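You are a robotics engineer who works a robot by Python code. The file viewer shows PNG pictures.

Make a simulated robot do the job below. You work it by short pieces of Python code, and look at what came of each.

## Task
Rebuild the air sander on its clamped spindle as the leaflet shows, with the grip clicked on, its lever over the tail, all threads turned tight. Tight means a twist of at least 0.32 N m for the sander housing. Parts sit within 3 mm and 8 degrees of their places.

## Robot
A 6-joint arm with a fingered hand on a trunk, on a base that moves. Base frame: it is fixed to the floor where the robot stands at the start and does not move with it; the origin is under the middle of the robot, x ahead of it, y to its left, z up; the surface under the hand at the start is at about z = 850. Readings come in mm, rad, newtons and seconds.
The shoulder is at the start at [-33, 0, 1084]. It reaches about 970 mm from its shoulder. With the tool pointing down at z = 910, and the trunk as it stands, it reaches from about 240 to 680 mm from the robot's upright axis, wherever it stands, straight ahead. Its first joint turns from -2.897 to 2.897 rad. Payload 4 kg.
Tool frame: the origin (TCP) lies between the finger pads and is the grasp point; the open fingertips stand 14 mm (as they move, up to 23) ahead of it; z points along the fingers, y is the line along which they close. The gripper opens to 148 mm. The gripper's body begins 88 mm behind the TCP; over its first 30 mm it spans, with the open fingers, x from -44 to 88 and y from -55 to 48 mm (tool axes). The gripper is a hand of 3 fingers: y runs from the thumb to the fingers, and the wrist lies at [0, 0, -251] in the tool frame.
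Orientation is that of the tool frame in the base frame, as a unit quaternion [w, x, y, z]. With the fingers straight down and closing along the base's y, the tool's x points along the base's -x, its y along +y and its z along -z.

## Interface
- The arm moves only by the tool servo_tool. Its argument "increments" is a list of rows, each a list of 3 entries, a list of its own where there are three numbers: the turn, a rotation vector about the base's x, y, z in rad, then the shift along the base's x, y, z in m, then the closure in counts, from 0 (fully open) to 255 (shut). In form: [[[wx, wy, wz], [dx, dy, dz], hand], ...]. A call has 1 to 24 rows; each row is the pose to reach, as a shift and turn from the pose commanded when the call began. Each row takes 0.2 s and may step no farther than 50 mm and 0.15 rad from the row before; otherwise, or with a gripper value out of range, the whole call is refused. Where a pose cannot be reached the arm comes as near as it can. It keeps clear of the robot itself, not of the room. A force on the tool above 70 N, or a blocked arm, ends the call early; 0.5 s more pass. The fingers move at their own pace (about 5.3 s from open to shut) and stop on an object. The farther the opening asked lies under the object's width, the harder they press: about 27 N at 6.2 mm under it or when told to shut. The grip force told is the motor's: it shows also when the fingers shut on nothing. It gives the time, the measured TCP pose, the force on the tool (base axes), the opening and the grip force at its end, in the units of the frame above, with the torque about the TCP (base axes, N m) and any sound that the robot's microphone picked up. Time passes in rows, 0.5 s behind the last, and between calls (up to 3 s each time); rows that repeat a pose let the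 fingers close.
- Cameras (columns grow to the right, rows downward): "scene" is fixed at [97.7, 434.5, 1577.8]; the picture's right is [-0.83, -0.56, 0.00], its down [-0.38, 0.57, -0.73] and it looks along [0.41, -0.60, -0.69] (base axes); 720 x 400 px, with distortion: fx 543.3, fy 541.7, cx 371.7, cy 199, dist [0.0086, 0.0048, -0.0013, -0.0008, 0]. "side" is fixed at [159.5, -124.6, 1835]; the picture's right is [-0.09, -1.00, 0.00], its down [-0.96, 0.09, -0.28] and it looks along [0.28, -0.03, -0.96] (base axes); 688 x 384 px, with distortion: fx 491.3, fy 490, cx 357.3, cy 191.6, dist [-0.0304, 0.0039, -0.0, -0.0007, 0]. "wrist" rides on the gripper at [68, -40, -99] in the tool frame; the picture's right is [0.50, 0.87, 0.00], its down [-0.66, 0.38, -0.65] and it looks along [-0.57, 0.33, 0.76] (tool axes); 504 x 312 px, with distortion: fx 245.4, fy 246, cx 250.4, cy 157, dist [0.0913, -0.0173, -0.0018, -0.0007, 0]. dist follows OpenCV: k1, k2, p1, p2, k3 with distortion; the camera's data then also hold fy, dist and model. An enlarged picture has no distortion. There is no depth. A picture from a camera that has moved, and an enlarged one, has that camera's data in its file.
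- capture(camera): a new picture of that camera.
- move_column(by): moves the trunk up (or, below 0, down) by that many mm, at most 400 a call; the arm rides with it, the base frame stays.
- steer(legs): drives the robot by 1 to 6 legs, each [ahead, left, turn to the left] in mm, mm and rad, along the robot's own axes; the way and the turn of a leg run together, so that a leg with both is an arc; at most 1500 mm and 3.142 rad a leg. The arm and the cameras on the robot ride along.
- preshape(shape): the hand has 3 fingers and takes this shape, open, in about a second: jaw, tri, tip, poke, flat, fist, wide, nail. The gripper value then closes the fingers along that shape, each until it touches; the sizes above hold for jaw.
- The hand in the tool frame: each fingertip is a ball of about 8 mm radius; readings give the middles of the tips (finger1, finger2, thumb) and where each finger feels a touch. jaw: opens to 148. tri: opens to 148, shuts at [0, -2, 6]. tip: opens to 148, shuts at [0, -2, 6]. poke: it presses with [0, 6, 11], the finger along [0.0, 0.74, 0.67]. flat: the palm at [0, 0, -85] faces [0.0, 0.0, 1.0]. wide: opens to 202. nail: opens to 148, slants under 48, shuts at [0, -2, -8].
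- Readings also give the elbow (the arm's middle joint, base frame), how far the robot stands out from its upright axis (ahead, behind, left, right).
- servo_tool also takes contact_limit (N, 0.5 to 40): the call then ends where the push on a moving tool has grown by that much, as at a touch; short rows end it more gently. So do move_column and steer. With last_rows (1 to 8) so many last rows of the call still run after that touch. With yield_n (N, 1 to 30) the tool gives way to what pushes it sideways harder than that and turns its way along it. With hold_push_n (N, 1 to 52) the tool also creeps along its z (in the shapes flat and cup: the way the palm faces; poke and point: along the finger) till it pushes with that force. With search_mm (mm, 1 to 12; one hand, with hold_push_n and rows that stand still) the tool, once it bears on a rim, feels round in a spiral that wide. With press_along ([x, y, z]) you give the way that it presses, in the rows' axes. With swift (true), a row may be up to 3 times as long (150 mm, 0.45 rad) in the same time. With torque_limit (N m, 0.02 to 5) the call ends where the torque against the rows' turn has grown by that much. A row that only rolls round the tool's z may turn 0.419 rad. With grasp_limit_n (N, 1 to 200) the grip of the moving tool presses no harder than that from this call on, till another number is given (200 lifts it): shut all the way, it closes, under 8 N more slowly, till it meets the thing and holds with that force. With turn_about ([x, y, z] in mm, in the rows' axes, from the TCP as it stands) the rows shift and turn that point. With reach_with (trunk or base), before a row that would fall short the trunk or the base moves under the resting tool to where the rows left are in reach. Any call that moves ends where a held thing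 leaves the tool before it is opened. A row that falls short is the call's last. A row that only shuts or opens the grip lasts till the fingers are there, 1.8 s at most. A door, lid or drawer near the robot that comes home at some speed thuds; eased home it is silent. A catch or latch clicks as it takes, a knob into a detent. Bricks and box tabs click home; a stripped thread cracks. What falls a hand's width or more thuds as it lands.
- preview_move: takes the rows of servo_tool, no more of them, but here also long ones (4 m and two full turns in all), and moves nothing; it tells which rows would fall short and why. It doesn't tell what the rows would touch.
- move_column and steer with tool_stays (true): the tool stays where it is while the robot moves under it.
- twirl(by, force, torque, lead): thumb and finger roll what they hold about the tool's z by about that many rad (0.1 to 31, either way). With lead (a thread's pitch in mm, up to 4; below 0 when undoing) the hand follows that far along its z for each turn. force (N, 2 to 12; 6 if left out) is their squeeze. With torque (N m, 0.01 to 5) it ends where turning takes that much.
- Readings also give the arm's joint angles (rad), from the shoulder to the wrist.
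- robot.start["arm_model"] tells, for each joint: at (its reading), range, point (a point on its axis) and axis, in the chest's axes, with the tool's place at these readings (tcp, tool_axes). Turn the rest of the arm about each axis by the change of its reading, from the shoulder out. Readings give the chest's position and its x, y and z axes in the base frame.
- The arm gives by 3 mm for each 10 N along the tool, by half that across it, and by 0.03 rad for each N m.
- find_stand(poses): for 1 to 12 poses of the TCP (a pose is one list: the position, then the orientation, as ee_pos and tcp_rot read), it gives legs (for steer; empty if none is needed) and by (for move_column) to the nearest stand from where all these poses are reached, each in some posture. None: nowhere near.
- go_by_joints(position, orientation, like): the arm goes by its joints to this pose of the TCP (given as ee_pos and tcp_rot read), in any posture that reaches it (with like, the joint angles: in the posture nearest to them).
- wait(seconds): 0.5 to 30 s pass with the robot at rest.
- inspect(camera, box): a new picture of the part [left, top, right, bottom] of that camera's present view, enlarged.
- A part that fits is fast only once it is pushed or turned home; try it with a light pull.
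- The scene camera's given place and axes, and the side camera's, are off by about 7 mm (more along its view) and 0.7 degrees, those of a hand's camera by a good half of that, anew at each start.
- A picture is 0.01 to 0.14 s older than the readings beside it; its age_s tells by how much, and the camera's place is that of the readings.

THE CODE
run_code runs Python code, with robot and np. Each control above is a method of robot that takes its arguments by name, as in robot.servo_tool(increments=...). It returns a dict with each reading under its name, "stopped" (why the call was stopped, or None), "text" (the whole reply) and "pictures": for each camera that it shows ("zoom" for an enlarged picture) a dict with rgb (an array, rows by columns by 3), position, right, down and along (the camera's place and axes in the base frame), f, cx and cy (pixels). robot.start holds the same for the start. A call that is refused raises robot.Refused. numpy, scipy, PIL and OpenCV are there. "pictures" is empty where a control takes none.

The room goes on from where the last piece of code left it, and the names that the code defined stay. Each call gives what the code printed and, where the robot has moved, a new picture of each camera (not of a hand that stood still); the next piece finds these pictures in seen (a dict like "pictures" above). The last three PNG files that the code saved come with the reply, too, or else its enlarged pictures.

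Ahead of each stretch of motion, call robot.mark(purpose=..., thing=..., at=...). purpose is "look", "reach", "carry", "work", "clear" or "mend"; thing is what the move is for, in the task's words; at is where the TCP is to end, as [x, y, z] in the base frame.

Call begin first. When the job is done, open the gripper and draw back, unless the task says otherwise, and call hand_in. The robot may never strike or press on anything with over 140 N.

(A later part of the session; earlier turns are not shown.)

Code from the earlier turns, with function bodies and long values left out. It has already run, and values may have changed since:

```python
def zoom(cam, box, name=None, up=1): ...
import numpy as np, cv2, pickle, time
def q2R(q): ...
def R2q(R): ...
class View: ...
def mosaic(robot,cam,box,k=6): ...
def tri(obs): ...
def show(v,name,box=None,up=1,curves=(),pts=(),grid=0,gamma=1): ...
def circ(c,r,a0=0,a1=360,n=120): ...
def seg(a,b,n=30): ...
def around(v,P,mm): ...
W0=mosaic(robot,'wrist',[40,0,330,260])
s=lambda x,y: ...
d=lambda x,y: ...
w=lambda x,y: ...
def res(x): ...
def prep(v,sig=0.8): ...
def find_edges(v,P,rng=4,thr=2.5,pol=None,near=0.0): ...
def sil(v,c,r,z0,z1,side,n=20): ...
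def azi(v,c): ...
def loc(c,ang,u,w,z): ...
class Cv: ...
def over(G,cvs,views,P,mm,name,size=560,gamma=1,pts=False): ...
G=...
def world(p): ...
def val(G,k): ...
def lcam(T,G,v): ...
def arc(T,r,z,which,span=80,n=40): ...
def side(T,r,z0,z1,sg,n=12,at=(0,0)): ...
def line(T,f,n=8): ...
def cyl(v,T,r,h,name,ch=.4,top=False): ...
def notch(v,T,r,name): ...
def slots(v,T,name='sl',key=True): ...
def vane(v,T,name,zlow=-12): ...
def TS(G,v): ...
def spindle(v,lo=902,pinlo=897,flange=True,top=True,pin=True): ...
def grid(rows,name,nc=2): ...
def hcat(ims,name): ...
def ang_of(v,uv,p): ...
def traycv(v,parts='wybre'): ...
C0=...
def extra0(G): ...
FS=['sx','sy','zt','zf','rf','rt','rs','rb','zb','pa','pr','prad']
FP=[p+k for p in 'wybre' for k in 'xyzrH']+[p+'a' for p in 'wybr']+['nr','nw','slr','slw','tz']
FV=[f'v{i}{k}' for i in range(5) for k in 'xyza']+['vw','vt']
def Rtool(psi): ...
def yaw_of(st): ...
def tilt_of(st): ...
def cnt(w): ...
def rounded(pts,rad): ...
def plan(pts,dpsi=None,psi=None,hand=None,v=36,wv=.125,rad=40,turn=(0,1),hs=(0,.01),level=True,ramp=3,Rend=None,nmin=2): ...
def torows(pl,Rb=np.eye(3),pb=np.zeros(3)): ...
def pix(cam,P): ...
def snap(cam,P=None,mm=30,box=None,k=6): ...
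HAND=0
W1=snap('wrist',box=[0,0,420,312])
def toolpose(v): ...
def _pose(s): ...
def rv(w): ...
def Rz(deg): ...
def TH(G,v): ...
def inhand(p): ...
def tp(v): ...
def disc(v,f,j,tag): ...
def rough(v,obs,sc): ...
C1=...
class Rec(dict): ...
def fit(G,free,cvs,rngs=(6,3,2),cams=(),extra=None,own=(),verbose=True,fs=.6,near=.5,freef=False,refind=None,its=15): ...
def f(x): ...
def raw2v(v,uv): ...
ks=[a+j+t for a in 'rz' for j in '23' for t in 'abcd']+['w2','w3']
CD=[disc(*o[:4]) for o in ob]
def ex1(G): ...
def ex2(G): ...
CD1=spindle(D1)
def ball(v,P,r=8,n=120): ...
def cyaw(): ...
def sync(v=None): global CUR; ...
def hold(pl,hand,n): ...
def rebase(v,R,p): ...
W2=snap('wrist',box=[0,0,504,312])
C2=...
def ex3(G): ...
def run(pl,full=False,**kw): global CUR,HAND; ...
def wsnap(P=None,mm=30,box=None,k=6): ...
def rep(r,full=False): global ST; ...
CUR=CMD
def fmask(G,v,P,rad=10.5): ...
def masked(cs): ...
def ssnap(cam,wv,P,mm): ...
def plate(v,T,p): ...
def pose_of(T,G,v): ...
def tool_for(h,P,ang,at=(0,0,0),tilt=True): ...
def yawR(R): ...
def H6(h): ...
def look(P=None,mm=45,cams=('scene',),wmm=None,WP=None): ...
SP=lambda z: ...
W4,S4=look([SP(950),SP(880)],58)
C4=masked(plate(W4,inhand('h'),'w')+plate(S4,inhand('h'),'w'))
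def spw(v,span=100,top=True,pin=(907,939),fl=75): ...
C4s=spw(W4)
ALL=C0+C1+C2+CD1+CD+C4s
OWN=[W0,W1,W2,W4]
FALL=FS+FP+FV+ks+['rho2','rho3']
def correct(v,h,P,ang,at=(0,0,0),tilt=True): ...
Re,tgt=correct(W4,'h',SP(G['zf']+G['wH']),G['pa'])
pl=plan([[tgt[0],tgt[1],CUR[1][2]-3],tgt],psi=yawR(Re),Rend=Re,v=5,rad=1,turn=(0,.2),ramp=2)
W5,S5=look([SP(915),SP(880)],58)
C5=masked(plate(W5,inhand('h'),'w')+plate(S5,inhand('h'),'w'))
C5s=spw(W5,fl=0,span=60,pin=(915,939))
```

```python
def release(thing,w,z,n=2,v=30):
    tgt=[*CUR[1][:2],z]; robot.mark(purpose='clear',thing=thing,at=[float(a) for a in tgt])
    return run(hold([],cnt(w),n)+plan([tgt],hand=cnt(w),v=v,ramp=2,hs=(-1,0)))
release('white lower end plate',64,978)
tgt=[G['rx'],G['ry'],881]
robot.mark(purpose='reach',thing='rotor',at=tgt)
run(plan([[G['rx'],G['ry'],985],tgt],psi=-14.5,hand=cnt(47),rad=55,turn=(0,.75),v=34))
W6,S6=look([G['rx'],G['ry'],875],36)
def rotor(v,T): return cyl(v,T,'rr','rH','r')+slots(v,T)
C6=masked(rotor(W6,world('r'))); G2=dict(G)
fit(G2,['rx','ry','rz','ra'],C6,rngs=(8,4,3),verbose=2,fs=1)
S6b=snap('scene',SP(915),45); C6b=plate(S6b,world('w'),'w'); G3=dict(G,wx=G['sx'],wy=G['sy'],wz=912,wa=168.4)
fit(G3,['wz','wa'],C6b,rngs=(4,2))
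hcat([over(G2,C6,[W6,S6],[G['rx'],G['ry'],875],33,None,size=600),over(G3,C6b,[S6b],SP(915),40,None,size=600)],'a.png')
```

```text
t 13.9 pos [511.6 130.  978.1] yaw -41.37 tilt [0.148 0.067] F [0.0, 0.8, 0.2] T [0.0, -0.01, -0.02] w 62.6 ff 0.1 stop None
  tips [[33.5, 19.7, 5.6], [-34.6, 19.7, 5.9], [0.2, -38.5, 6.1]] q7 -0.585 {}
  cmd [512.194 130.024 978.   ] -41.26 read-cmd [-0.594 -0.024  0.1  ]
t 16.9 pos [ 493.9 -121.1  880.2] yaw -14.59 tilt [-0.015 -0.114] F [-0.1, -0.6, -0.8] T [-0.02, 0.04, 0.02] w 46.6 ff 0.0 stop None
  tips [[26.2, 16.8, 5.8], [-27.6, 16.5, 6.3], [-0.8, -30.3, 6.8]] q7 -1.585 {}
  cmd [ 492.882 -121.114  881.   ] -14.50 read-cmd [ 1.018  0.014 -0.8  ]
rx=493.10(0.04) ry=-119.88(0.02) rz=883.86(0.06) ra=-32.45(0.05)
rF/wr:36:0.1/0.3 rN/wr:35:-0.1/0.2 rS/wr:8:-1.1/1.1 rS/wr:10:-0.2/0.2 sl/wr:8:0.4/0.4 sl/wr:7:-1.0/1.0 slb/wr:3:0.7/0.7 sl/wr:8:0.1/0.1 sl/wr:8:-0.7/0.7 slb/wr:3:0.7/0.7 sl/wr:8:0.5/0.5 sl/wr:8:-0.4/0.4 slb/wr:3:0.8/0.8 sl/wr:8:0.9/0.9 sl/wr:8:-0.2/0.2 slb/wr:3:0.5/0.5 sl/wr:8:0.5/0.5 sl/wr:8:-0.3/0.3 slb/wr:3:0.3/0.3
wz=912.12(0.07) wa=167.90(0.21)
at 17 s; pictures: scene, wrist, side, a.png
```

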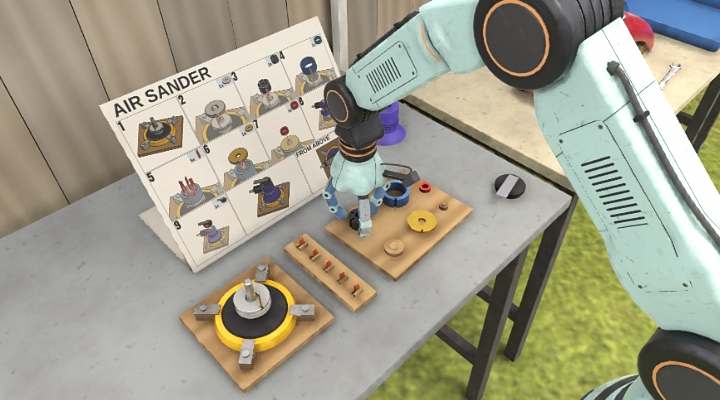

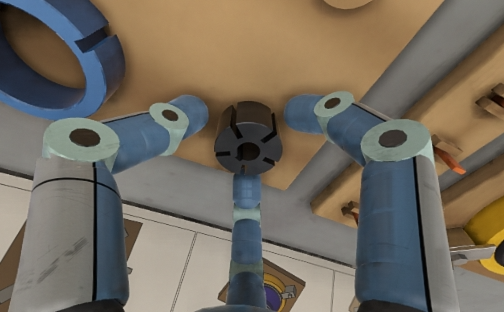

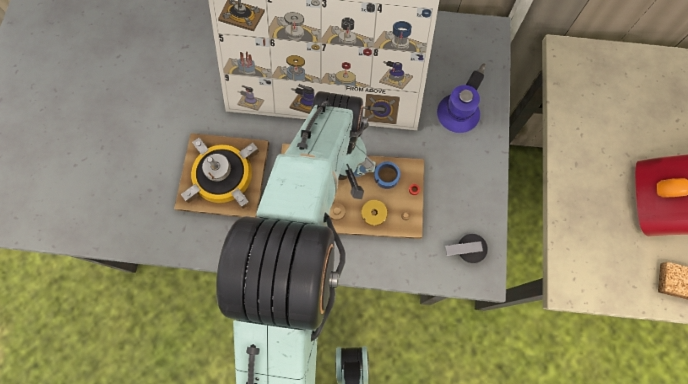

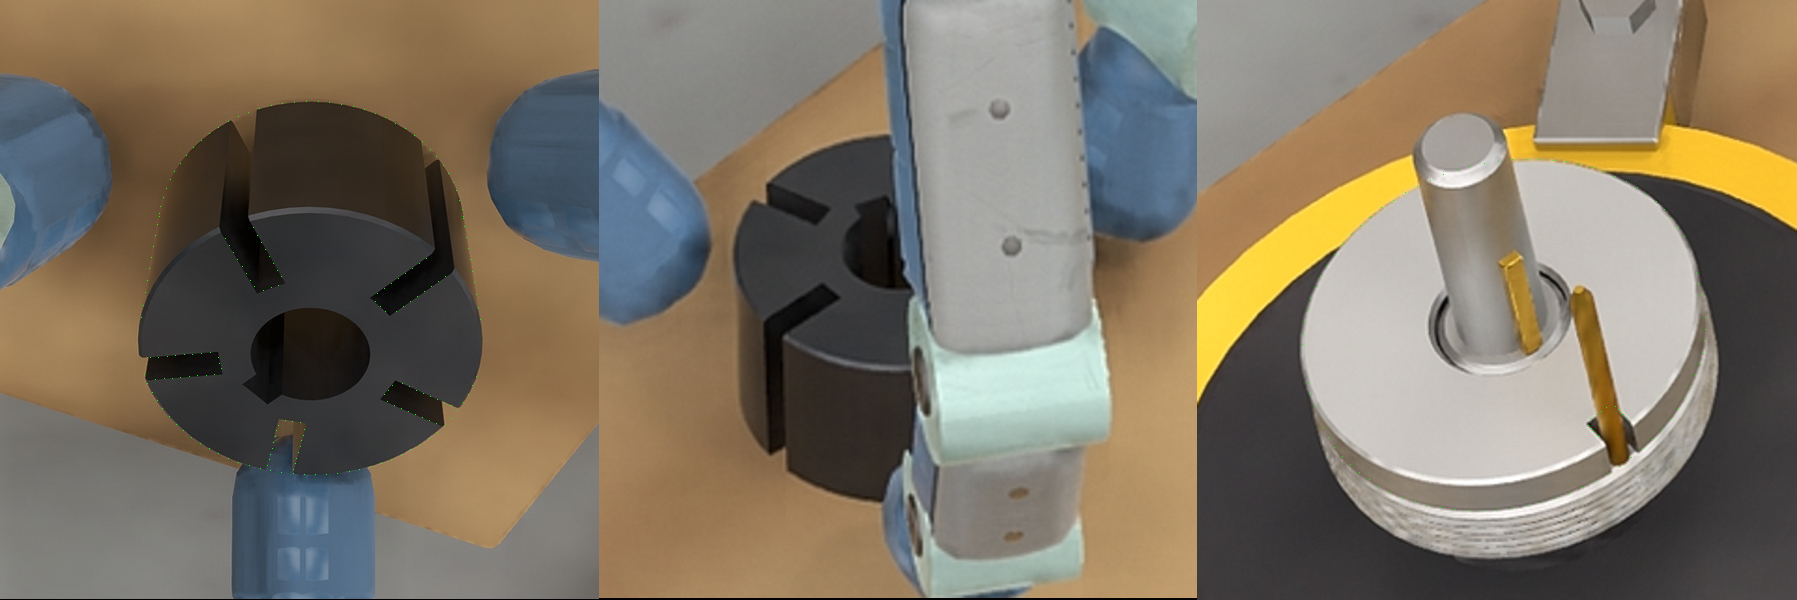

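```python
def bore(v,T):
    o=[Cv(v,lambda G,v:circ([0,0,0],G['ri'],25,335,50)@T(G,v)[0].T+T(G,v)[1],name='bore',thr=1.5)]
    o+=[Cv(v,line(T,lambda G,s=s:(Rz(G['ka'])@[6.6,s*G['kw'],0],Rz(G['ka'])@[G['kr']-.4,s*G['kw'],0]),5),name='kw',thr=1.5) for s in (1,-1)]
    o+=[Cv(v,line(T,lambda G:(Rz(G['ka'])@[G['kr'],-1.3,0],Rz(G['ka'])@[G['kr'],1.3,0]),5),name='kr',thr=1.5)]
    return o
G2.update(ka=0,kw=2,kr=8); Cb=bore(W6,world('r')); fit(G2,['ri','ka','kw','kr'],Cb,rngs=(6,3),fs=1)
for k in ['ri','ka','kw','kr']: G[k]=G2[k]
G.update(ky=0,khw=1.5,kro=7.5,kz=929)
def keycv(v): return [Cv(v,line(TS,lambda G,s=s:([G['kro'],G['ky']+s*G['khw'],924],[G['kro'],G['ky']+s*G['khw'],G['kz']-1]),8),name='key') for s in (1,-1)]
Ck=keycv(W5); fit(G,['ky','khw'],Ck,rngs=(6,3),fs=1)
hcat([over(G2,Cb,[W6],[G['rx'],G['ry'],883],12,None,size=600,gamma=.6),over(G,Ck,[W5],SP(922),16,None,size=600)],'a.png')
tgt=[G2['rx'],G2['ry'],881]
robot.mark(purpose='reach',thing='rotor',at=tgt)
run(hold(plan([tgt],hand=cnt(41),nmin=1,ramp=1),255,2),grasp_limit_n=18)
W7,S7=look([G['rx'],G['ry'],875],36)
def rotor(v,T): return cyl(v,T,'rr','rH','r')+slots(v,T)+(bore(v,T) if v.cam=='wrist' else [])
G.update(hx=0,hy=0,hz=3.5,ha=-32.45+14.5,htx=0,hty=0)
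C7=masked(rotor(W7,inhand('h')))
fit(G,H6('h')[:4],C7,rngs=(14,8),verbose=0,fs=1); fit(G,H6('h'),C7,rngs=(8,4,3),verbose=2,fs=1)
over(G,C7,[W7],[G['rx'],G['ry'],875],33,'b.png',size=700)
```

```text
ri=6.26(0.01) ka=-0.12(0.26) kw=1.95(0.03) kr=8.09(0.05)
ky=-0.05(0.02) khw=1.34(0.02)
t 18.4 pos [ 493.3 -120.6  879.4] yaw -14.59 tilt [-0.015 -0.114] F [0.5, 0.2, 0.4] T [0.0, 0.01, -0.03] w 35.4 ff 18.0 stop None
  tips [[21.0, 10.9, 4.2], [-21.0, 10.7, 5.6], [-0.5, -20.5, 3.9]] q7 -1.581 {'mean force': [-0.13, 0.31, -0.14], 'touch': [[17.1, 8.6, 5.3], [-15.9, 9.3, 5.0], [0.4, -15.9, 3.3]]}
  cmd [ 493.101 -119.877  881.   ] -14.50 read-cmd [ 0.199 -0.723 -1.6  ]
hx=-0.30(0.04) hy=1.77(0.03) hz=3.50(0.06) ha=-17.35(0.07) htx=-0.88(0.09) hty=0.12(0.08)
rF/wr:37:-0.0/0.3 rN/wr:20:-0.0/0.1 rS/wr:1:-0.3/0.3 sl/wr:8:0.6/0.6 sl/wr:8:-0.7/0.7 slb/wr:3:0.5/0.5 sl/wr:8:0.3/0.3 sl/wr:8:-0.5/0.5 slb/wr:3:0.5/0.5 sl/wr:5:0.5/0.5 sl/wr:5:-0.4/0.4 slb/wr:3:0.5/0.5 sl/wr:8:0.6/0.6 sl/wr:8:-0.5/0.5 slb/wr:3:0.4/0.4 sl/wr:8:0.5/0.5 sl/wr:8:-0.3/0.3 slb/wr:3:0.5/0.5 bore/wr:50:-0.0/0.0 kw/wr:5:0.2/0.2 kw/wr:5:0.2/0.2 kr/wr:5:0.2/0.2
at 18 s; pictures: scene, wrist, side, a.png, b.png
```

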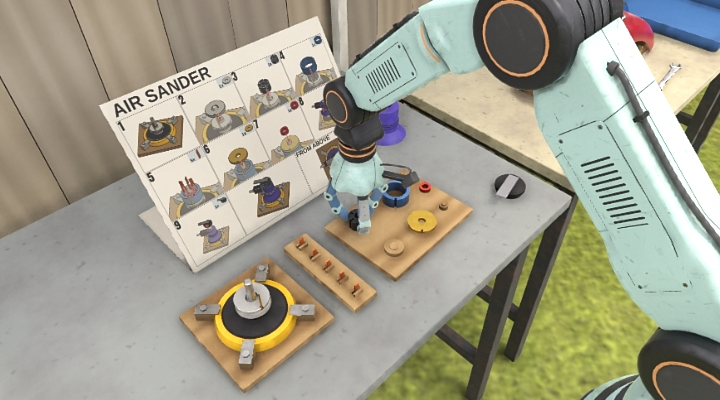

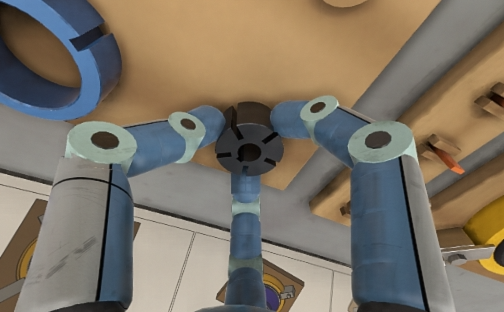

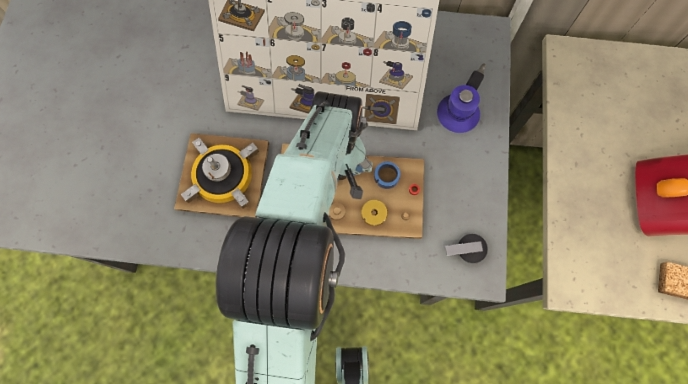

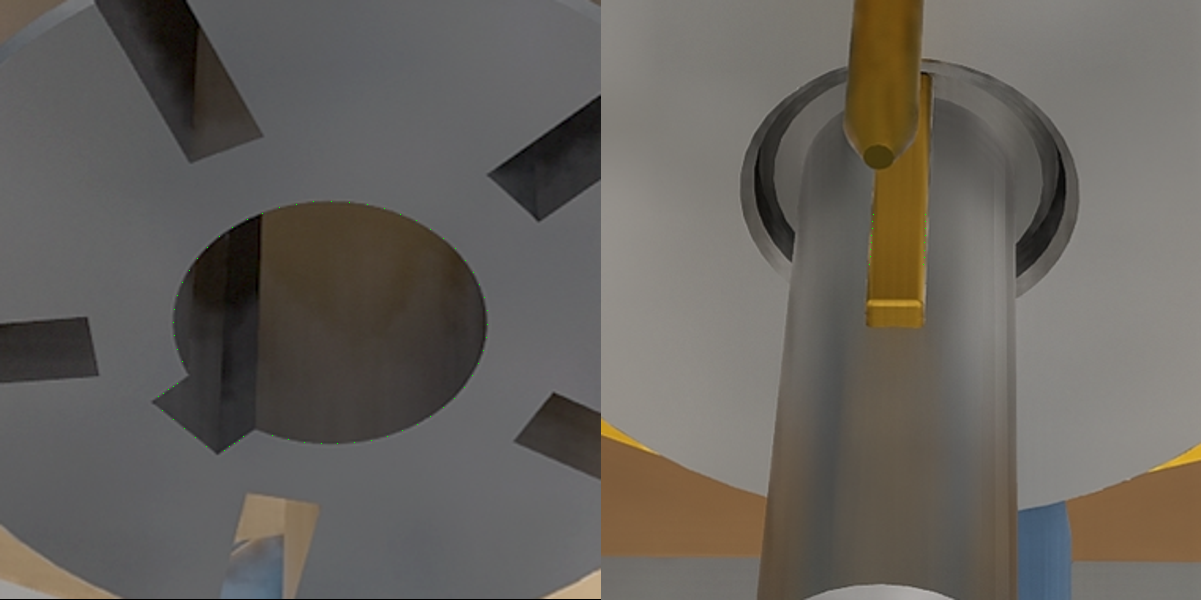

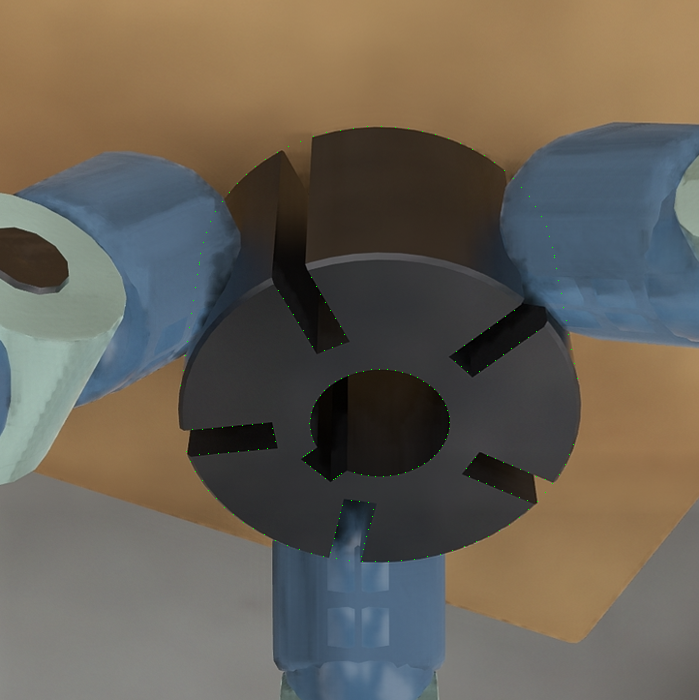

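```python
G['slw']=1.47
Re,tgt=tool_for('h',SP(952.5+22),G['pa']); dpsi=(yawR(Re)-cyaw())%360-360
print(tgt,yawR(Re),dpsi)
pl=plan([[*CUR[1][:2],995],[tgt[0],tgt[1],1005],tgt],dpsi=dpsi,Rend=Re,v=30,wv=.148,rad=55,turn=(.04,.93),ramp=2)
print(len(pl),robot.preview_move(increments=torows(pl[:24]))['text'])
robot.mark(purpose='carry',thing='rotor',at=tgt.tolist())
run(pl)
W8,S8=look([SP(965),SP(880)],58)
C8=masked(rotor(W8,inhand('h'))+rotor(S8,inhand('h')))
def spw2(v,lo=914,hi=946,span=100,plate_z=None):
    o=spw(v,span=span,top=False,pin=None,fl=0)+masked([Cv(v,side(TS,'rs',lo,hi,s,20),name='sh',thr=2) for s in (1,-1)])
    return o
C8s=spw2(W8)
over(G,C8+C8s,[W8,S8],SP(935),65,'a.png',size=900)
```

```text
[511.871 130.614 970.971] -174.12106783452055 -159.62106783452052
22 every row is in reach
fingertips at the last pose, as now bent (base frame): [[535.0, 122.0, 965.0], [493.0, 117.0, 966.0], [510.0, 151.0, 966.0]]
t 23.2 pos [513.  130.9 969.8] yaw -173.93 tilt [-0.921  0.066] F [-0.1, 0.3, -1.2] T [0.01, 0.03, 0.02] w 35.2 ff 18.3 stop None
  tips [[20.9, 9.7, 5.3], [-20.0, 10.4, 4.3], [0.0, -22.5, 5.1]] q7 1.749 {'touch': [[16.9, 7.8, 5.3], [-15.4, 7.7, 5.5], [-0.2, -17.2, 5.3]]}
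  cmd [511.871 130.614 970.971] -174.12 read-cmd [ 1.129  0.286 -1.171]
at 23 s; pictures: scene, wrist, side, a.png
```

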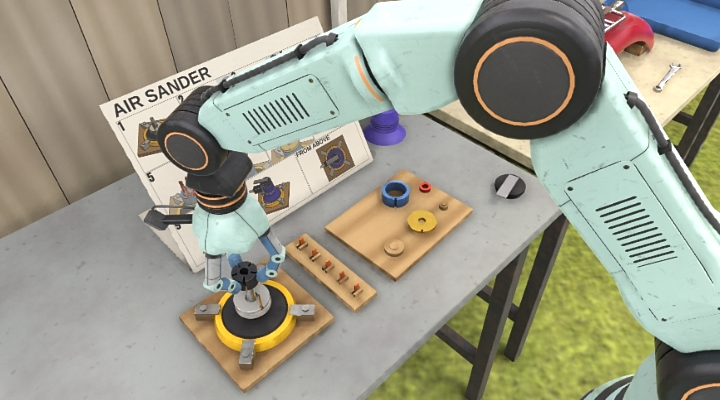

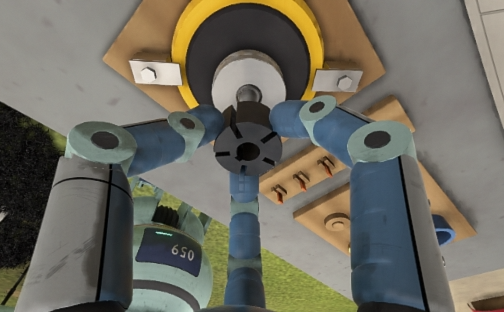

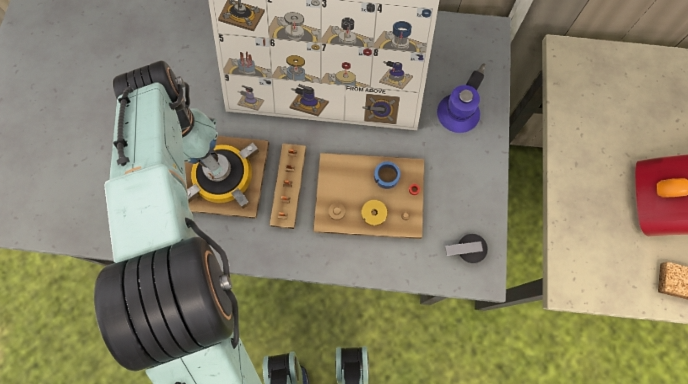

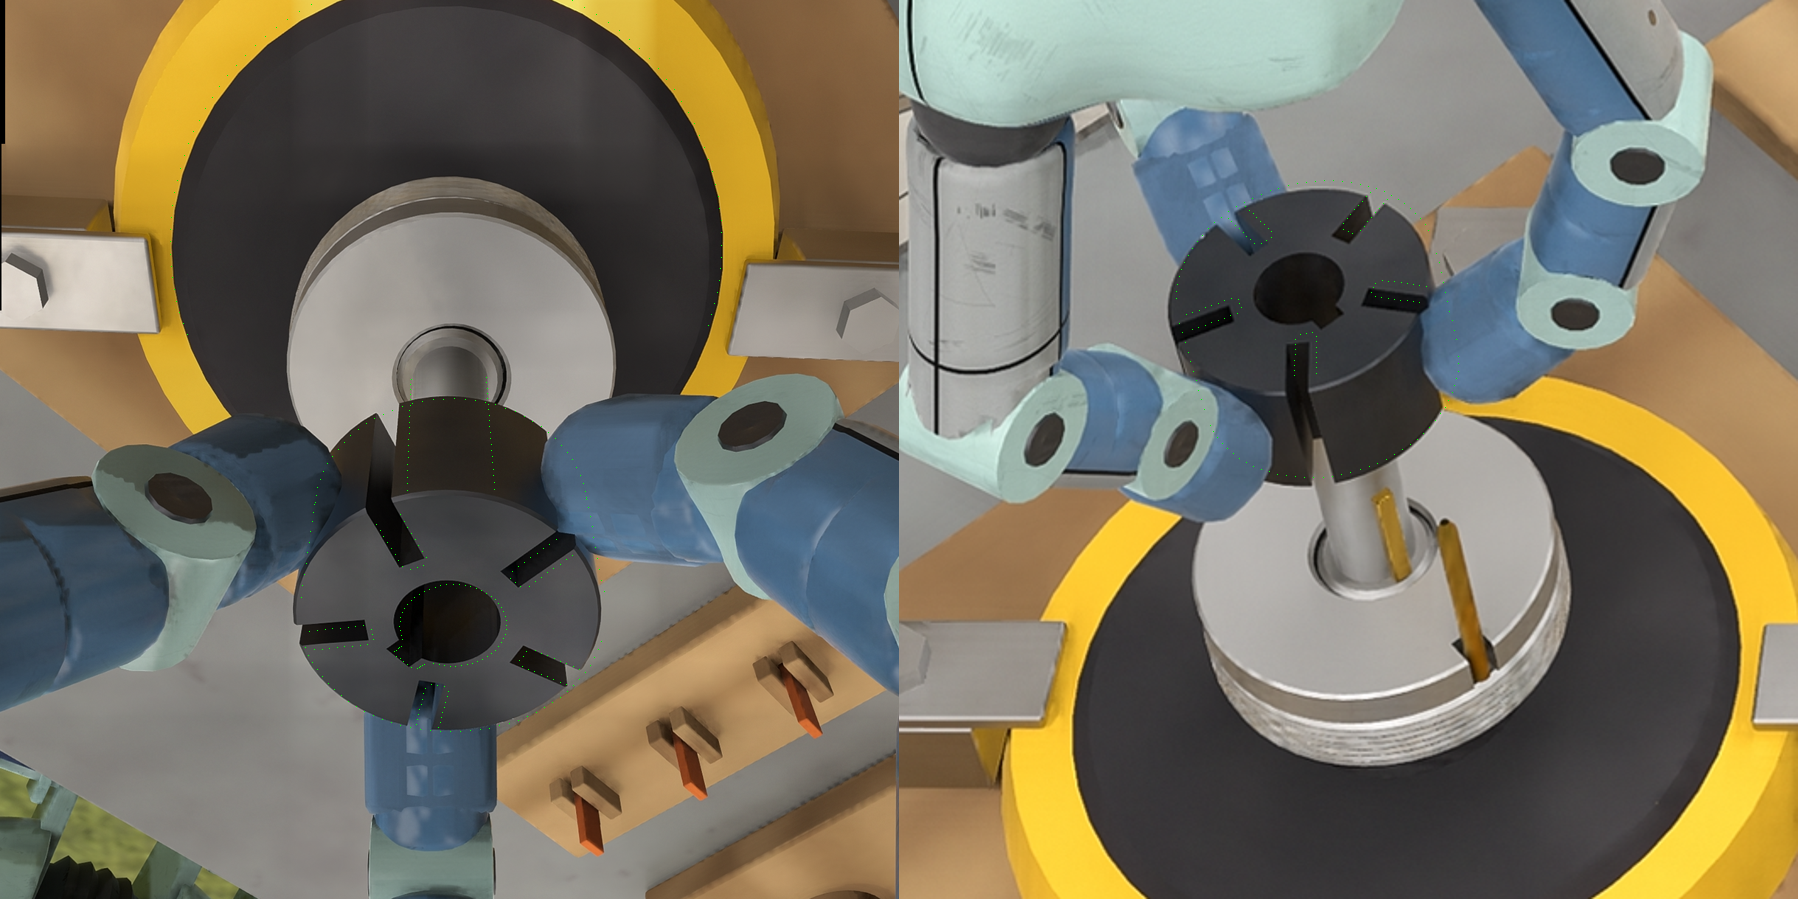

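```python
G.update(Wx=G['sx'],Wy=G['sy'],Wz=912.1,Wa=167.9)
C8s=spw(W8,top=False,pin=None,fl=0)+masked([Cv(W8,side(TS,'rs',912.5,917,s,6),name='sh',thr=2) for s in (1,-1)])+masked(sum([vane(W8,world(f'v{i}'),f'v{i}') for i in (2,3,4)],[]))
fit(G,H6('h'),C8+C8s,rngs=(12,6,4,3),own=[W8],verbose=2,fs=1)
def bottom(v,H): R,t=inhand('h')(G,v); return t-R[:,2]*H
print(pose_of(inhand('h'),G,W8),bottom(W8,22)-SP(0))
for c in C8s+C5s: c.w=.35
for c in C8: c.w=.5
for v in (W4,W5,W8): v.sig=np.array([.0015]*3+[.5]*3)
ALL+=C8s+C5s; OWN+=[W5,W8]
fit(G,FALL+H6('h'),ALL+C8,rngs=(0,),cams=['scene','side','wrist'],extra=ex3,own=OWN,verbose=1,fs=1)
print(pose_of(inhand('h'),G,W8),bottom(W8,22)-SP(0))
over(G,C8+C8s,[W8,S8],SP(950),45,'a.png',size=800)
```

```text
hx=-0.26(0.03) hy=0.97(0.02) hz=3.30(0.04) ha=-17.88(0.06) htx=0.09(0.09) hty=-0.11(0.09)
 own [ 1.902 -1.211  3.574  0.597  0.632 -0.717] tool [ 512.468  131.246  970.253 -173.916   -0.774   -0.045]
rF/wr:25:-0.3/0.3 rN/wr:19:-0.3/0.3 rS/wr:1:0.8/0.8 rS/wr:2:0.0/0.7 sl/wr:7:0.8/0.8 sl/wr:8:-1.2/1.2 slb/wr:3:0.4/0.4 sl/wr:8:0.4/0.4 sl/wr:8:-1.1/1.1 slb/wr:3:0.3/0.3 sl/wr:5:0.8/0.8 sl/wr:5:-0.9/0.9 slb/wr:3:0.4/0.4 sl/wr:8:0.7/0.7 sl/wr:8:-1.1/1.1 slb/wr:3:0.2/0.2 sl/wr:8:0.6/0.6 sl/wr:8:-0.8/0.8 slb/wr:3:0.4/0.4 bore/wr:50:-0.1/0.1 kw/wr:5:0.1/0.1 kw/wr:5:0.2/0.2 kr/wr:5:0.1/0.1 rF/sc:33:-0.1/0.2 rN/sc:20:-0.0/0.1 rS/sc:1:0.5/0.5 rS/sc:5:-0.5/0.5 sl/sc:4:0.3/0.3 sl/sc:4:-0.1/0.1 slb/sc:3:-0.1/0.1 sl/sc:8:0.2/0.2 sl/sc:8:-0.2/0.3 slb/sc:3:-0.1/0.1 sl/sc:8:0.2/0.2 sl/sc:7:-0.6/0.6 slb/sc:3:0.1/0.1 sl/sc:8:0.2/0.2 sl/sc:8:-0.1/0.1 slb/sc:3:-0.1/0.1 sl/sc:8:0.5/0.5 sl/sc:8:-0.0/0.0 slb/sc:3:-0.0/0.0 blk/wr:76:0.1/0.3 sh/wr:5:-0.9/0.9 sh/wr:6:0.1/0.1 v2t/wr:8:-0.2/0.2 v2e/wr:3:-0.1/0.2 v2v/wr:10:-0.2/0.2 v2t/wr:8:0.2/0.3 v2e/wr:3:0.3/0.3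 v2v/wr:10:0.2/0.2 v3t/wr:8:-0.2/0.2 v3e/wr:3:-0.1/0.1 v3v/wr:10:-0.2/0.2 v3t/wr:8:0.3/0.3 v3e/wr:3:0.1/0.1 v3v/wr:10:0.3/0.3 v4t/wr:8:-0.2/0.2 v4e/wr:3:-0.3/0.3 v4v/wr:10:-0.1/0.1 v4t/wr:8:0.1/0.1 v4e/wr:3:-0.2/0.2 v4v/wr:10:0.6/0.6
[512.823 130.35  973.57  168.203  -0.873   0.056] [  0.454   1.072 951.572]
sx=512.14(0.19) sy=128.81(0.20) zt=949.46(0.30) zf=904.38(0.32) rf=25.28(0.05) rt=4.62(0.03) rs=6.00(0.04) rb=50.05(0.05) zb=877.21(0.28) pa=168.55(0.11) pr=24.23(0.08) prad=1.47(0.03) wx=407.39(0.17) wy=-104.47(0.17) wz=876.51(0.27) wr=26.05(0.06) wH=7.67(0.21) yx=396.24(0.23) yy=-179.47(0.23) yz=876.13(0.31) yr=25.67(0.08) yH=7.29(0.31) bx=472.70(0.25) by=-213.83(0.25) bz=884.00(0.27) br=26.23(0.06) bH=22.46(0.19) rx=492.74(0.20) ry=-121.10(0.20) rz=883.41(0.24) rr=18.00(0.04) rH=21.95(0.11) ex=438.70(0.29) ey=-267.28(0.30) ez=870.21(0.32) er=10.99(0.07) eH=8.75(0.26) wa=-119.18(0.21) ya=121.48(0.26) ba=121.78(0.23) ra=-32.48(0.21) nr=22.01(0.08) nw=2.14(0.04) slr=9.59(0.05) slw=1.54(0.02) tz=861.49(0.20) v0x=542.82(0.19) v0y=-21.22(0.19) v0z=882.61(0.25) v0a=78.41(1.42) v1x=509.42(0.17) v1y=-14.41(0.18) v1z=882.62(0.26) v1a=78.53(1.25) v2x=476.01(0.16) v2y=-7.61(0.17) v2z=882.62(0.26) v2a=78.37(1.24) v3x=442.59(0.15) v3y=-0.85(0.17) v3z=882.61(0.26) v3a=78.60(0.89) v4x=409.20(0.15) v4y=5.92(0.17) v4z=882.61(0.26) v4a=79.00(0.84) vw=3.88(0.03) vt=1.21(0.02) r2a=66.77(0.09) r2b=62.77(0.09) r2c=64.34(0.12) r2d=66.42(0.12) r3a=78.28(0.10) r3b=57.06(0.08) r3c=50.18(0.10) r3d=78.85(0.13) z2a=47.01(0.34) z2b=44.54(0.34) z2c=45.39(0.34) z2d=46.71(0.34) z3a=15.00(0.35) z3b=10.94(0.35) z3c=14.45(0.35) z3d=15.06(0.35) w2=9.11(0.11) w3=8.41(0.11) rho2=3.70(0.01) rho3=3.43(0.02) hx=-0.25(0.09) hy=0.96(0.09) hz=3.25(0.33) ha=-17.90(0.12) htx=0.11(0.18) hty=-0.08(0.18)
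scene [-9.406  7.223  2.159 -0.412 -2.478  6.154  0.   ] [0.058 0.073 0.072 0.584 0.584 0.808]
side [ 2.497 -0.038  2.808 -1.116 -2.34  -1.064  0.   ] [0.06  0.063 0.083 0.65  0.594 0.915]
wrist [ 3.158  3.546  0.624  1.801  0.273 -4.119  0.   ] [0.063 0.072 0.075 0.118 0.22  0.289]
 own [-0.32  -0.021  0.397 -0.107 -0.149  0.124] tool [ 421.093   92.151 1147.924    0.023   -0.018   -0.001]
 own [0.852 0.329 0.075 0.021 0.032 0.165] tool [ 410.021 -105.568  915.765   30.404    0.049    0.019]
 own [-0.113 -0.333 -1.909  0.03   0.025  0.176] tool [ 407.35  -104.481  877.223   30.55    -0.139   -0.148]
 own [ 0.005 -0.253  0.207 -0.381 -0.113 -0.785] tool [511.728 129.966 952.261 -41.375  -0.973   0.909]
 own [ 1.604 -0.668 -0.135  0.132  0.012 -0.281] tool [512.326 130.036 914.108 -41.269  -0.733   0.522]
 own [ 1.602 -0.72   2.843  0.404  0.492 -0.733] tool [ 512.275  131.107  970.237 -173.958   -0.791   -0.016]
[512.62  130.221 973.496 168.142  -0.908   0.047] [  0.462   1.064 951.499]
at 23 s; pictures: a.png
```

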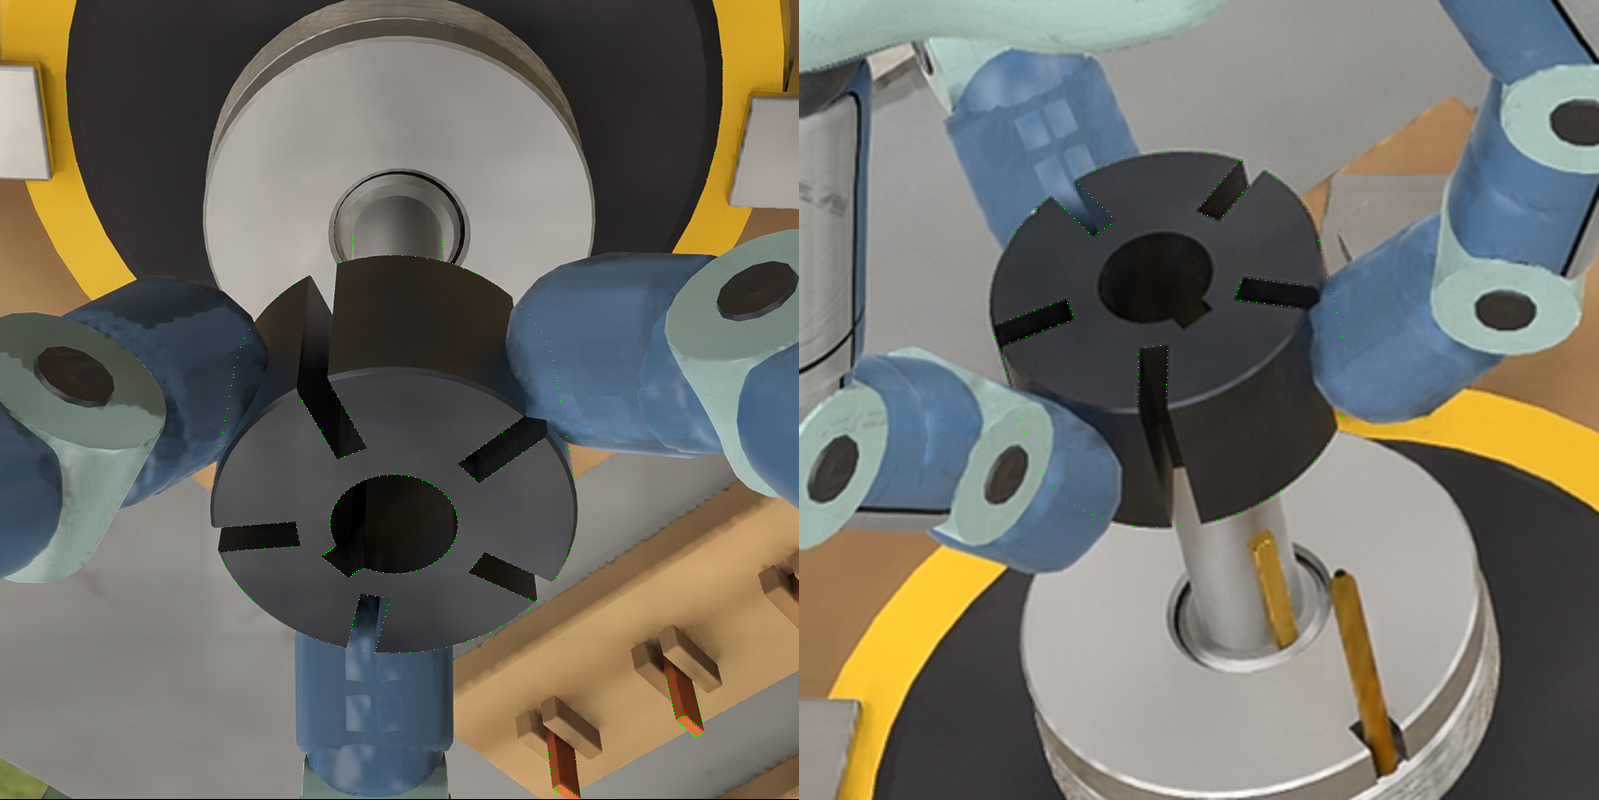

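```python
Re,tgt=correct(W8,'h',SP(912.1+22-.3),G['pa']); print(tgt,CUR[1])
robot.mark(purpose='carry',thing='rotor',at=tgt.tolist())
def insert_plan(tgt,Re,first=1.0,v=4.5):
    R0,p0=CUR; D=Re@R0.T; d=tgt-p0
    n=int(np.ceil((-d[2]-first)/v))
    zs=np.r_[-first,np.linspace(-first,d[2],n+1)[1:]]
    return [(D,np.array([d[0],d[1],z]),HAND) for z in zs]
run(insert_plan(tgt,Re),contact_limit=6)
W9,S9=look([SP(930),SP(880)],58)
C9=masked(cyl(W9,inhand('h'),'rr','rH','r')+slots(W9,inhand('h'))+rotor(S9,inhand('h'))); C9s=spw(W9,fl=0,span=60,pin=None)
fit(G,H6('h'),C9+C9s,rngs=(10,6,4,3),own=[W9],verbose=1,fs=1); print(pose_of(inhand('h'),G,W9))
over(G,C9+C9s,[W9,S9],SP(925),50,'a.png',size=800)
```

```text
[511.387 129.251 931.289] [511.871 130.614 970.971]
t 25.6 pos [511.9 129.6 931.1] yaw -173.93 tilt [-0.114 -0.006] F [-0.2, -0.3, -1.2] T [0.03, 0.0, 0.03] w 35.3 ff 17.6 stop None
  tips [[20.7, 10.5, 3.6], [-20.0, 10.4, 4.3], [0.0, -22.5, 5.1]] q7 1.735 {'touch': [[16.9, 8.3, 5.5], [-16.1, 8.1, 5.3], [0.5, -16.6, 5.5]]}
  cmd [511.387 129.251 931.289] -173.71 read-cmd [ 0.513  0.349 -0.189]
hx=-0.23(0.04) hy=0.89(0.02) hz=3.33(0.05) ha=-18.16(0.06) htx=0.16(0.09) hty=-0.01(0.09)
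 own [-1.313 -1.463 -0.011  0.397  0.218 -0.506] tool [ 511.784  129.468  930.783 -173.713   -0.05    -0.105]
[512.109 128.609 934.111 168.128  -0.215  -0.112]
at 26 s; pictures: scene, wrist, side, a.png
```

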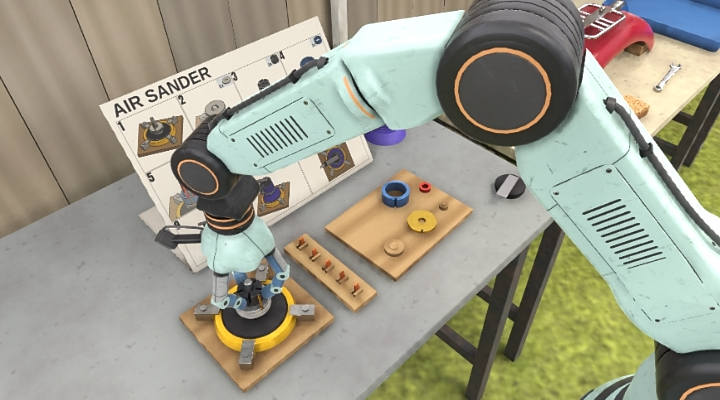

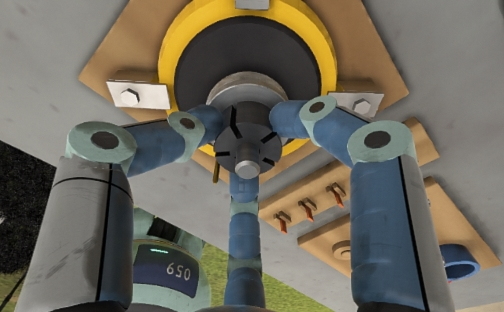

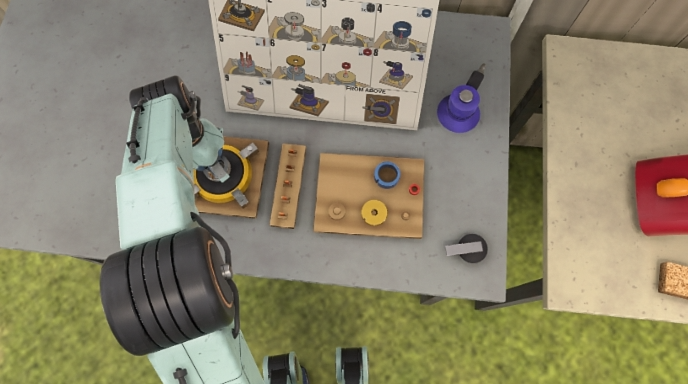

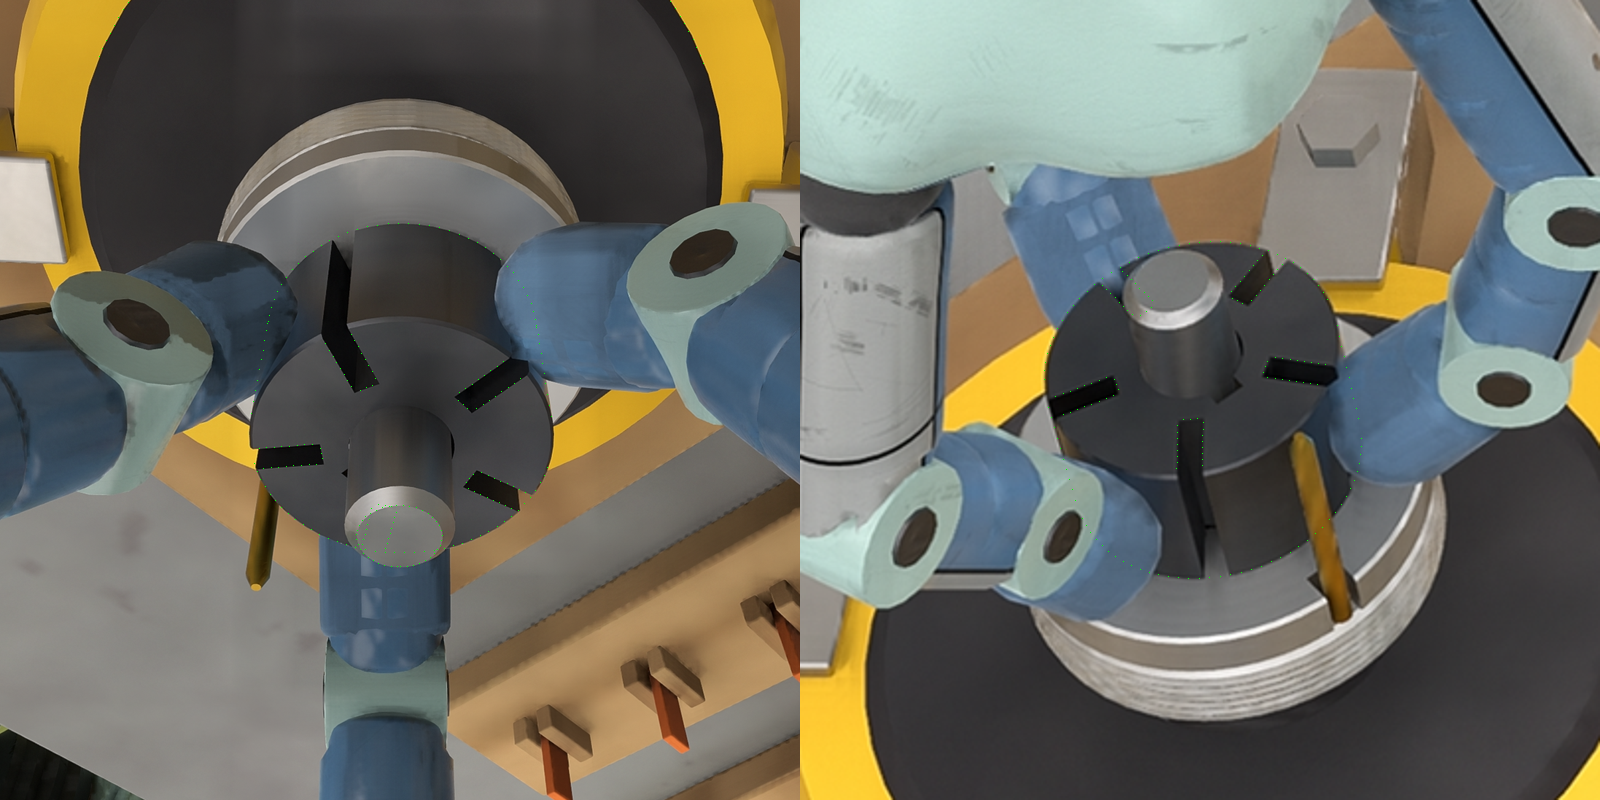

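```python
release('rotor',64,980,n=2)
tgt=[G['bx'],G['by'],881]
robot.mark(purpose='reach',thing='blue cylinder',at=tgt)
run(plan([[G['bx'],G['by'],985],tgt],psi=-88.2,hand=cnt(64),rad=55,turn=(0,.8),v=36))
W10,S10=look([G['bx'],G['by'],875],42)
def blue(v,T):
    o=cyl(v,T,'PR','bH','b',ch=.55)+notch(v,T,'PR','b')
    o+=[Cv(v,arc(T,'bh',0,'near',70),name='bore',thr=1.5)]
    return o
G['bh']=20.1
C10=masked(blue(W10,world('b'))); G2=dict(G)
fit(G2,['bx','by','bz','ba'],C10,rngs=(12,6),verbose=0,fs=1);fit(G2,['bx','by','bz','ba','bh','bH'],C10,rngs=(6,3),verbose=2,fs=1)
SR=snap('scene',SP(925),45); DR=snap('side',SP(925),45)
G.update(Rx=G['sx'],Ry=G['sy'],Rz=934,Ra=168.2)
CR=rotor(SR,world('R'))+rotor(DR,world('R'))
fit(G,['Rx','Ry','Rz','Ra'],CR,rngs=(3,2))
grid([over(G2,C10,[W10,S10],[G['bx'],G['by'],875],40,None,size=600),over(G,CR,[SR,DR],SP(930),32,None,size=600)],'a.png',1)
```

```text
t 28.1 pos [511.4 129.5 977.8] yaw -173.93 tilt [-0.114 -0.006] F [-0.4, 0.1, 1.7] T [-0.03, 0.0, 0.01] w 62.3 ff 0.1 stop None
  tips [[34.4, 19.4, 6.2], [-34.2, 19.1, 6.5], [0.4, -38.8, 5.8]] q7 1.733 {}
  cmd [511.387 129.251 980.   ] -173.71 read-cmd [ 0.013  0.249 -2.2  ]
t 32.2 pos [ 473.3 -213.7  880.8] yaw -88.06 tilt [-0.162 -0.003] F [0.9, -0.6, -0.1] T [0.03, 0.02, 0.01] w 62.3 ff 0.1 stop None
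  tips [[34.4, 19.4, 6.2], [-34.2, 19.1, 6.5], [0.4, -38.8, 5.8]] q7 -0.499 {}
  cmd [ 472.7   -213.828  881.   ] -88.20 read-cmd [ 0.6    0.128 -0.2  ]
bx=473.06(0.03) by=-212.68(0.05) bz=884.56(0.06) ba=177.77(100.00) bh=19.27(0.03) bH=22.67(0.11)
bF/wr:40:0.2/0.4 bN/wr:28:0.0/0.3 bS/wr:11:0.4/0.5 bS/wr:9:0.2/0.2 bore/wr:34:-0.2/1.2
Rx=512.05(0.04) Ry=128.75(0.03) Rz=933.18(0.06) Ra=168.04(0.11)
at 32 s; pictures: scene, wrist, side, a.png
```

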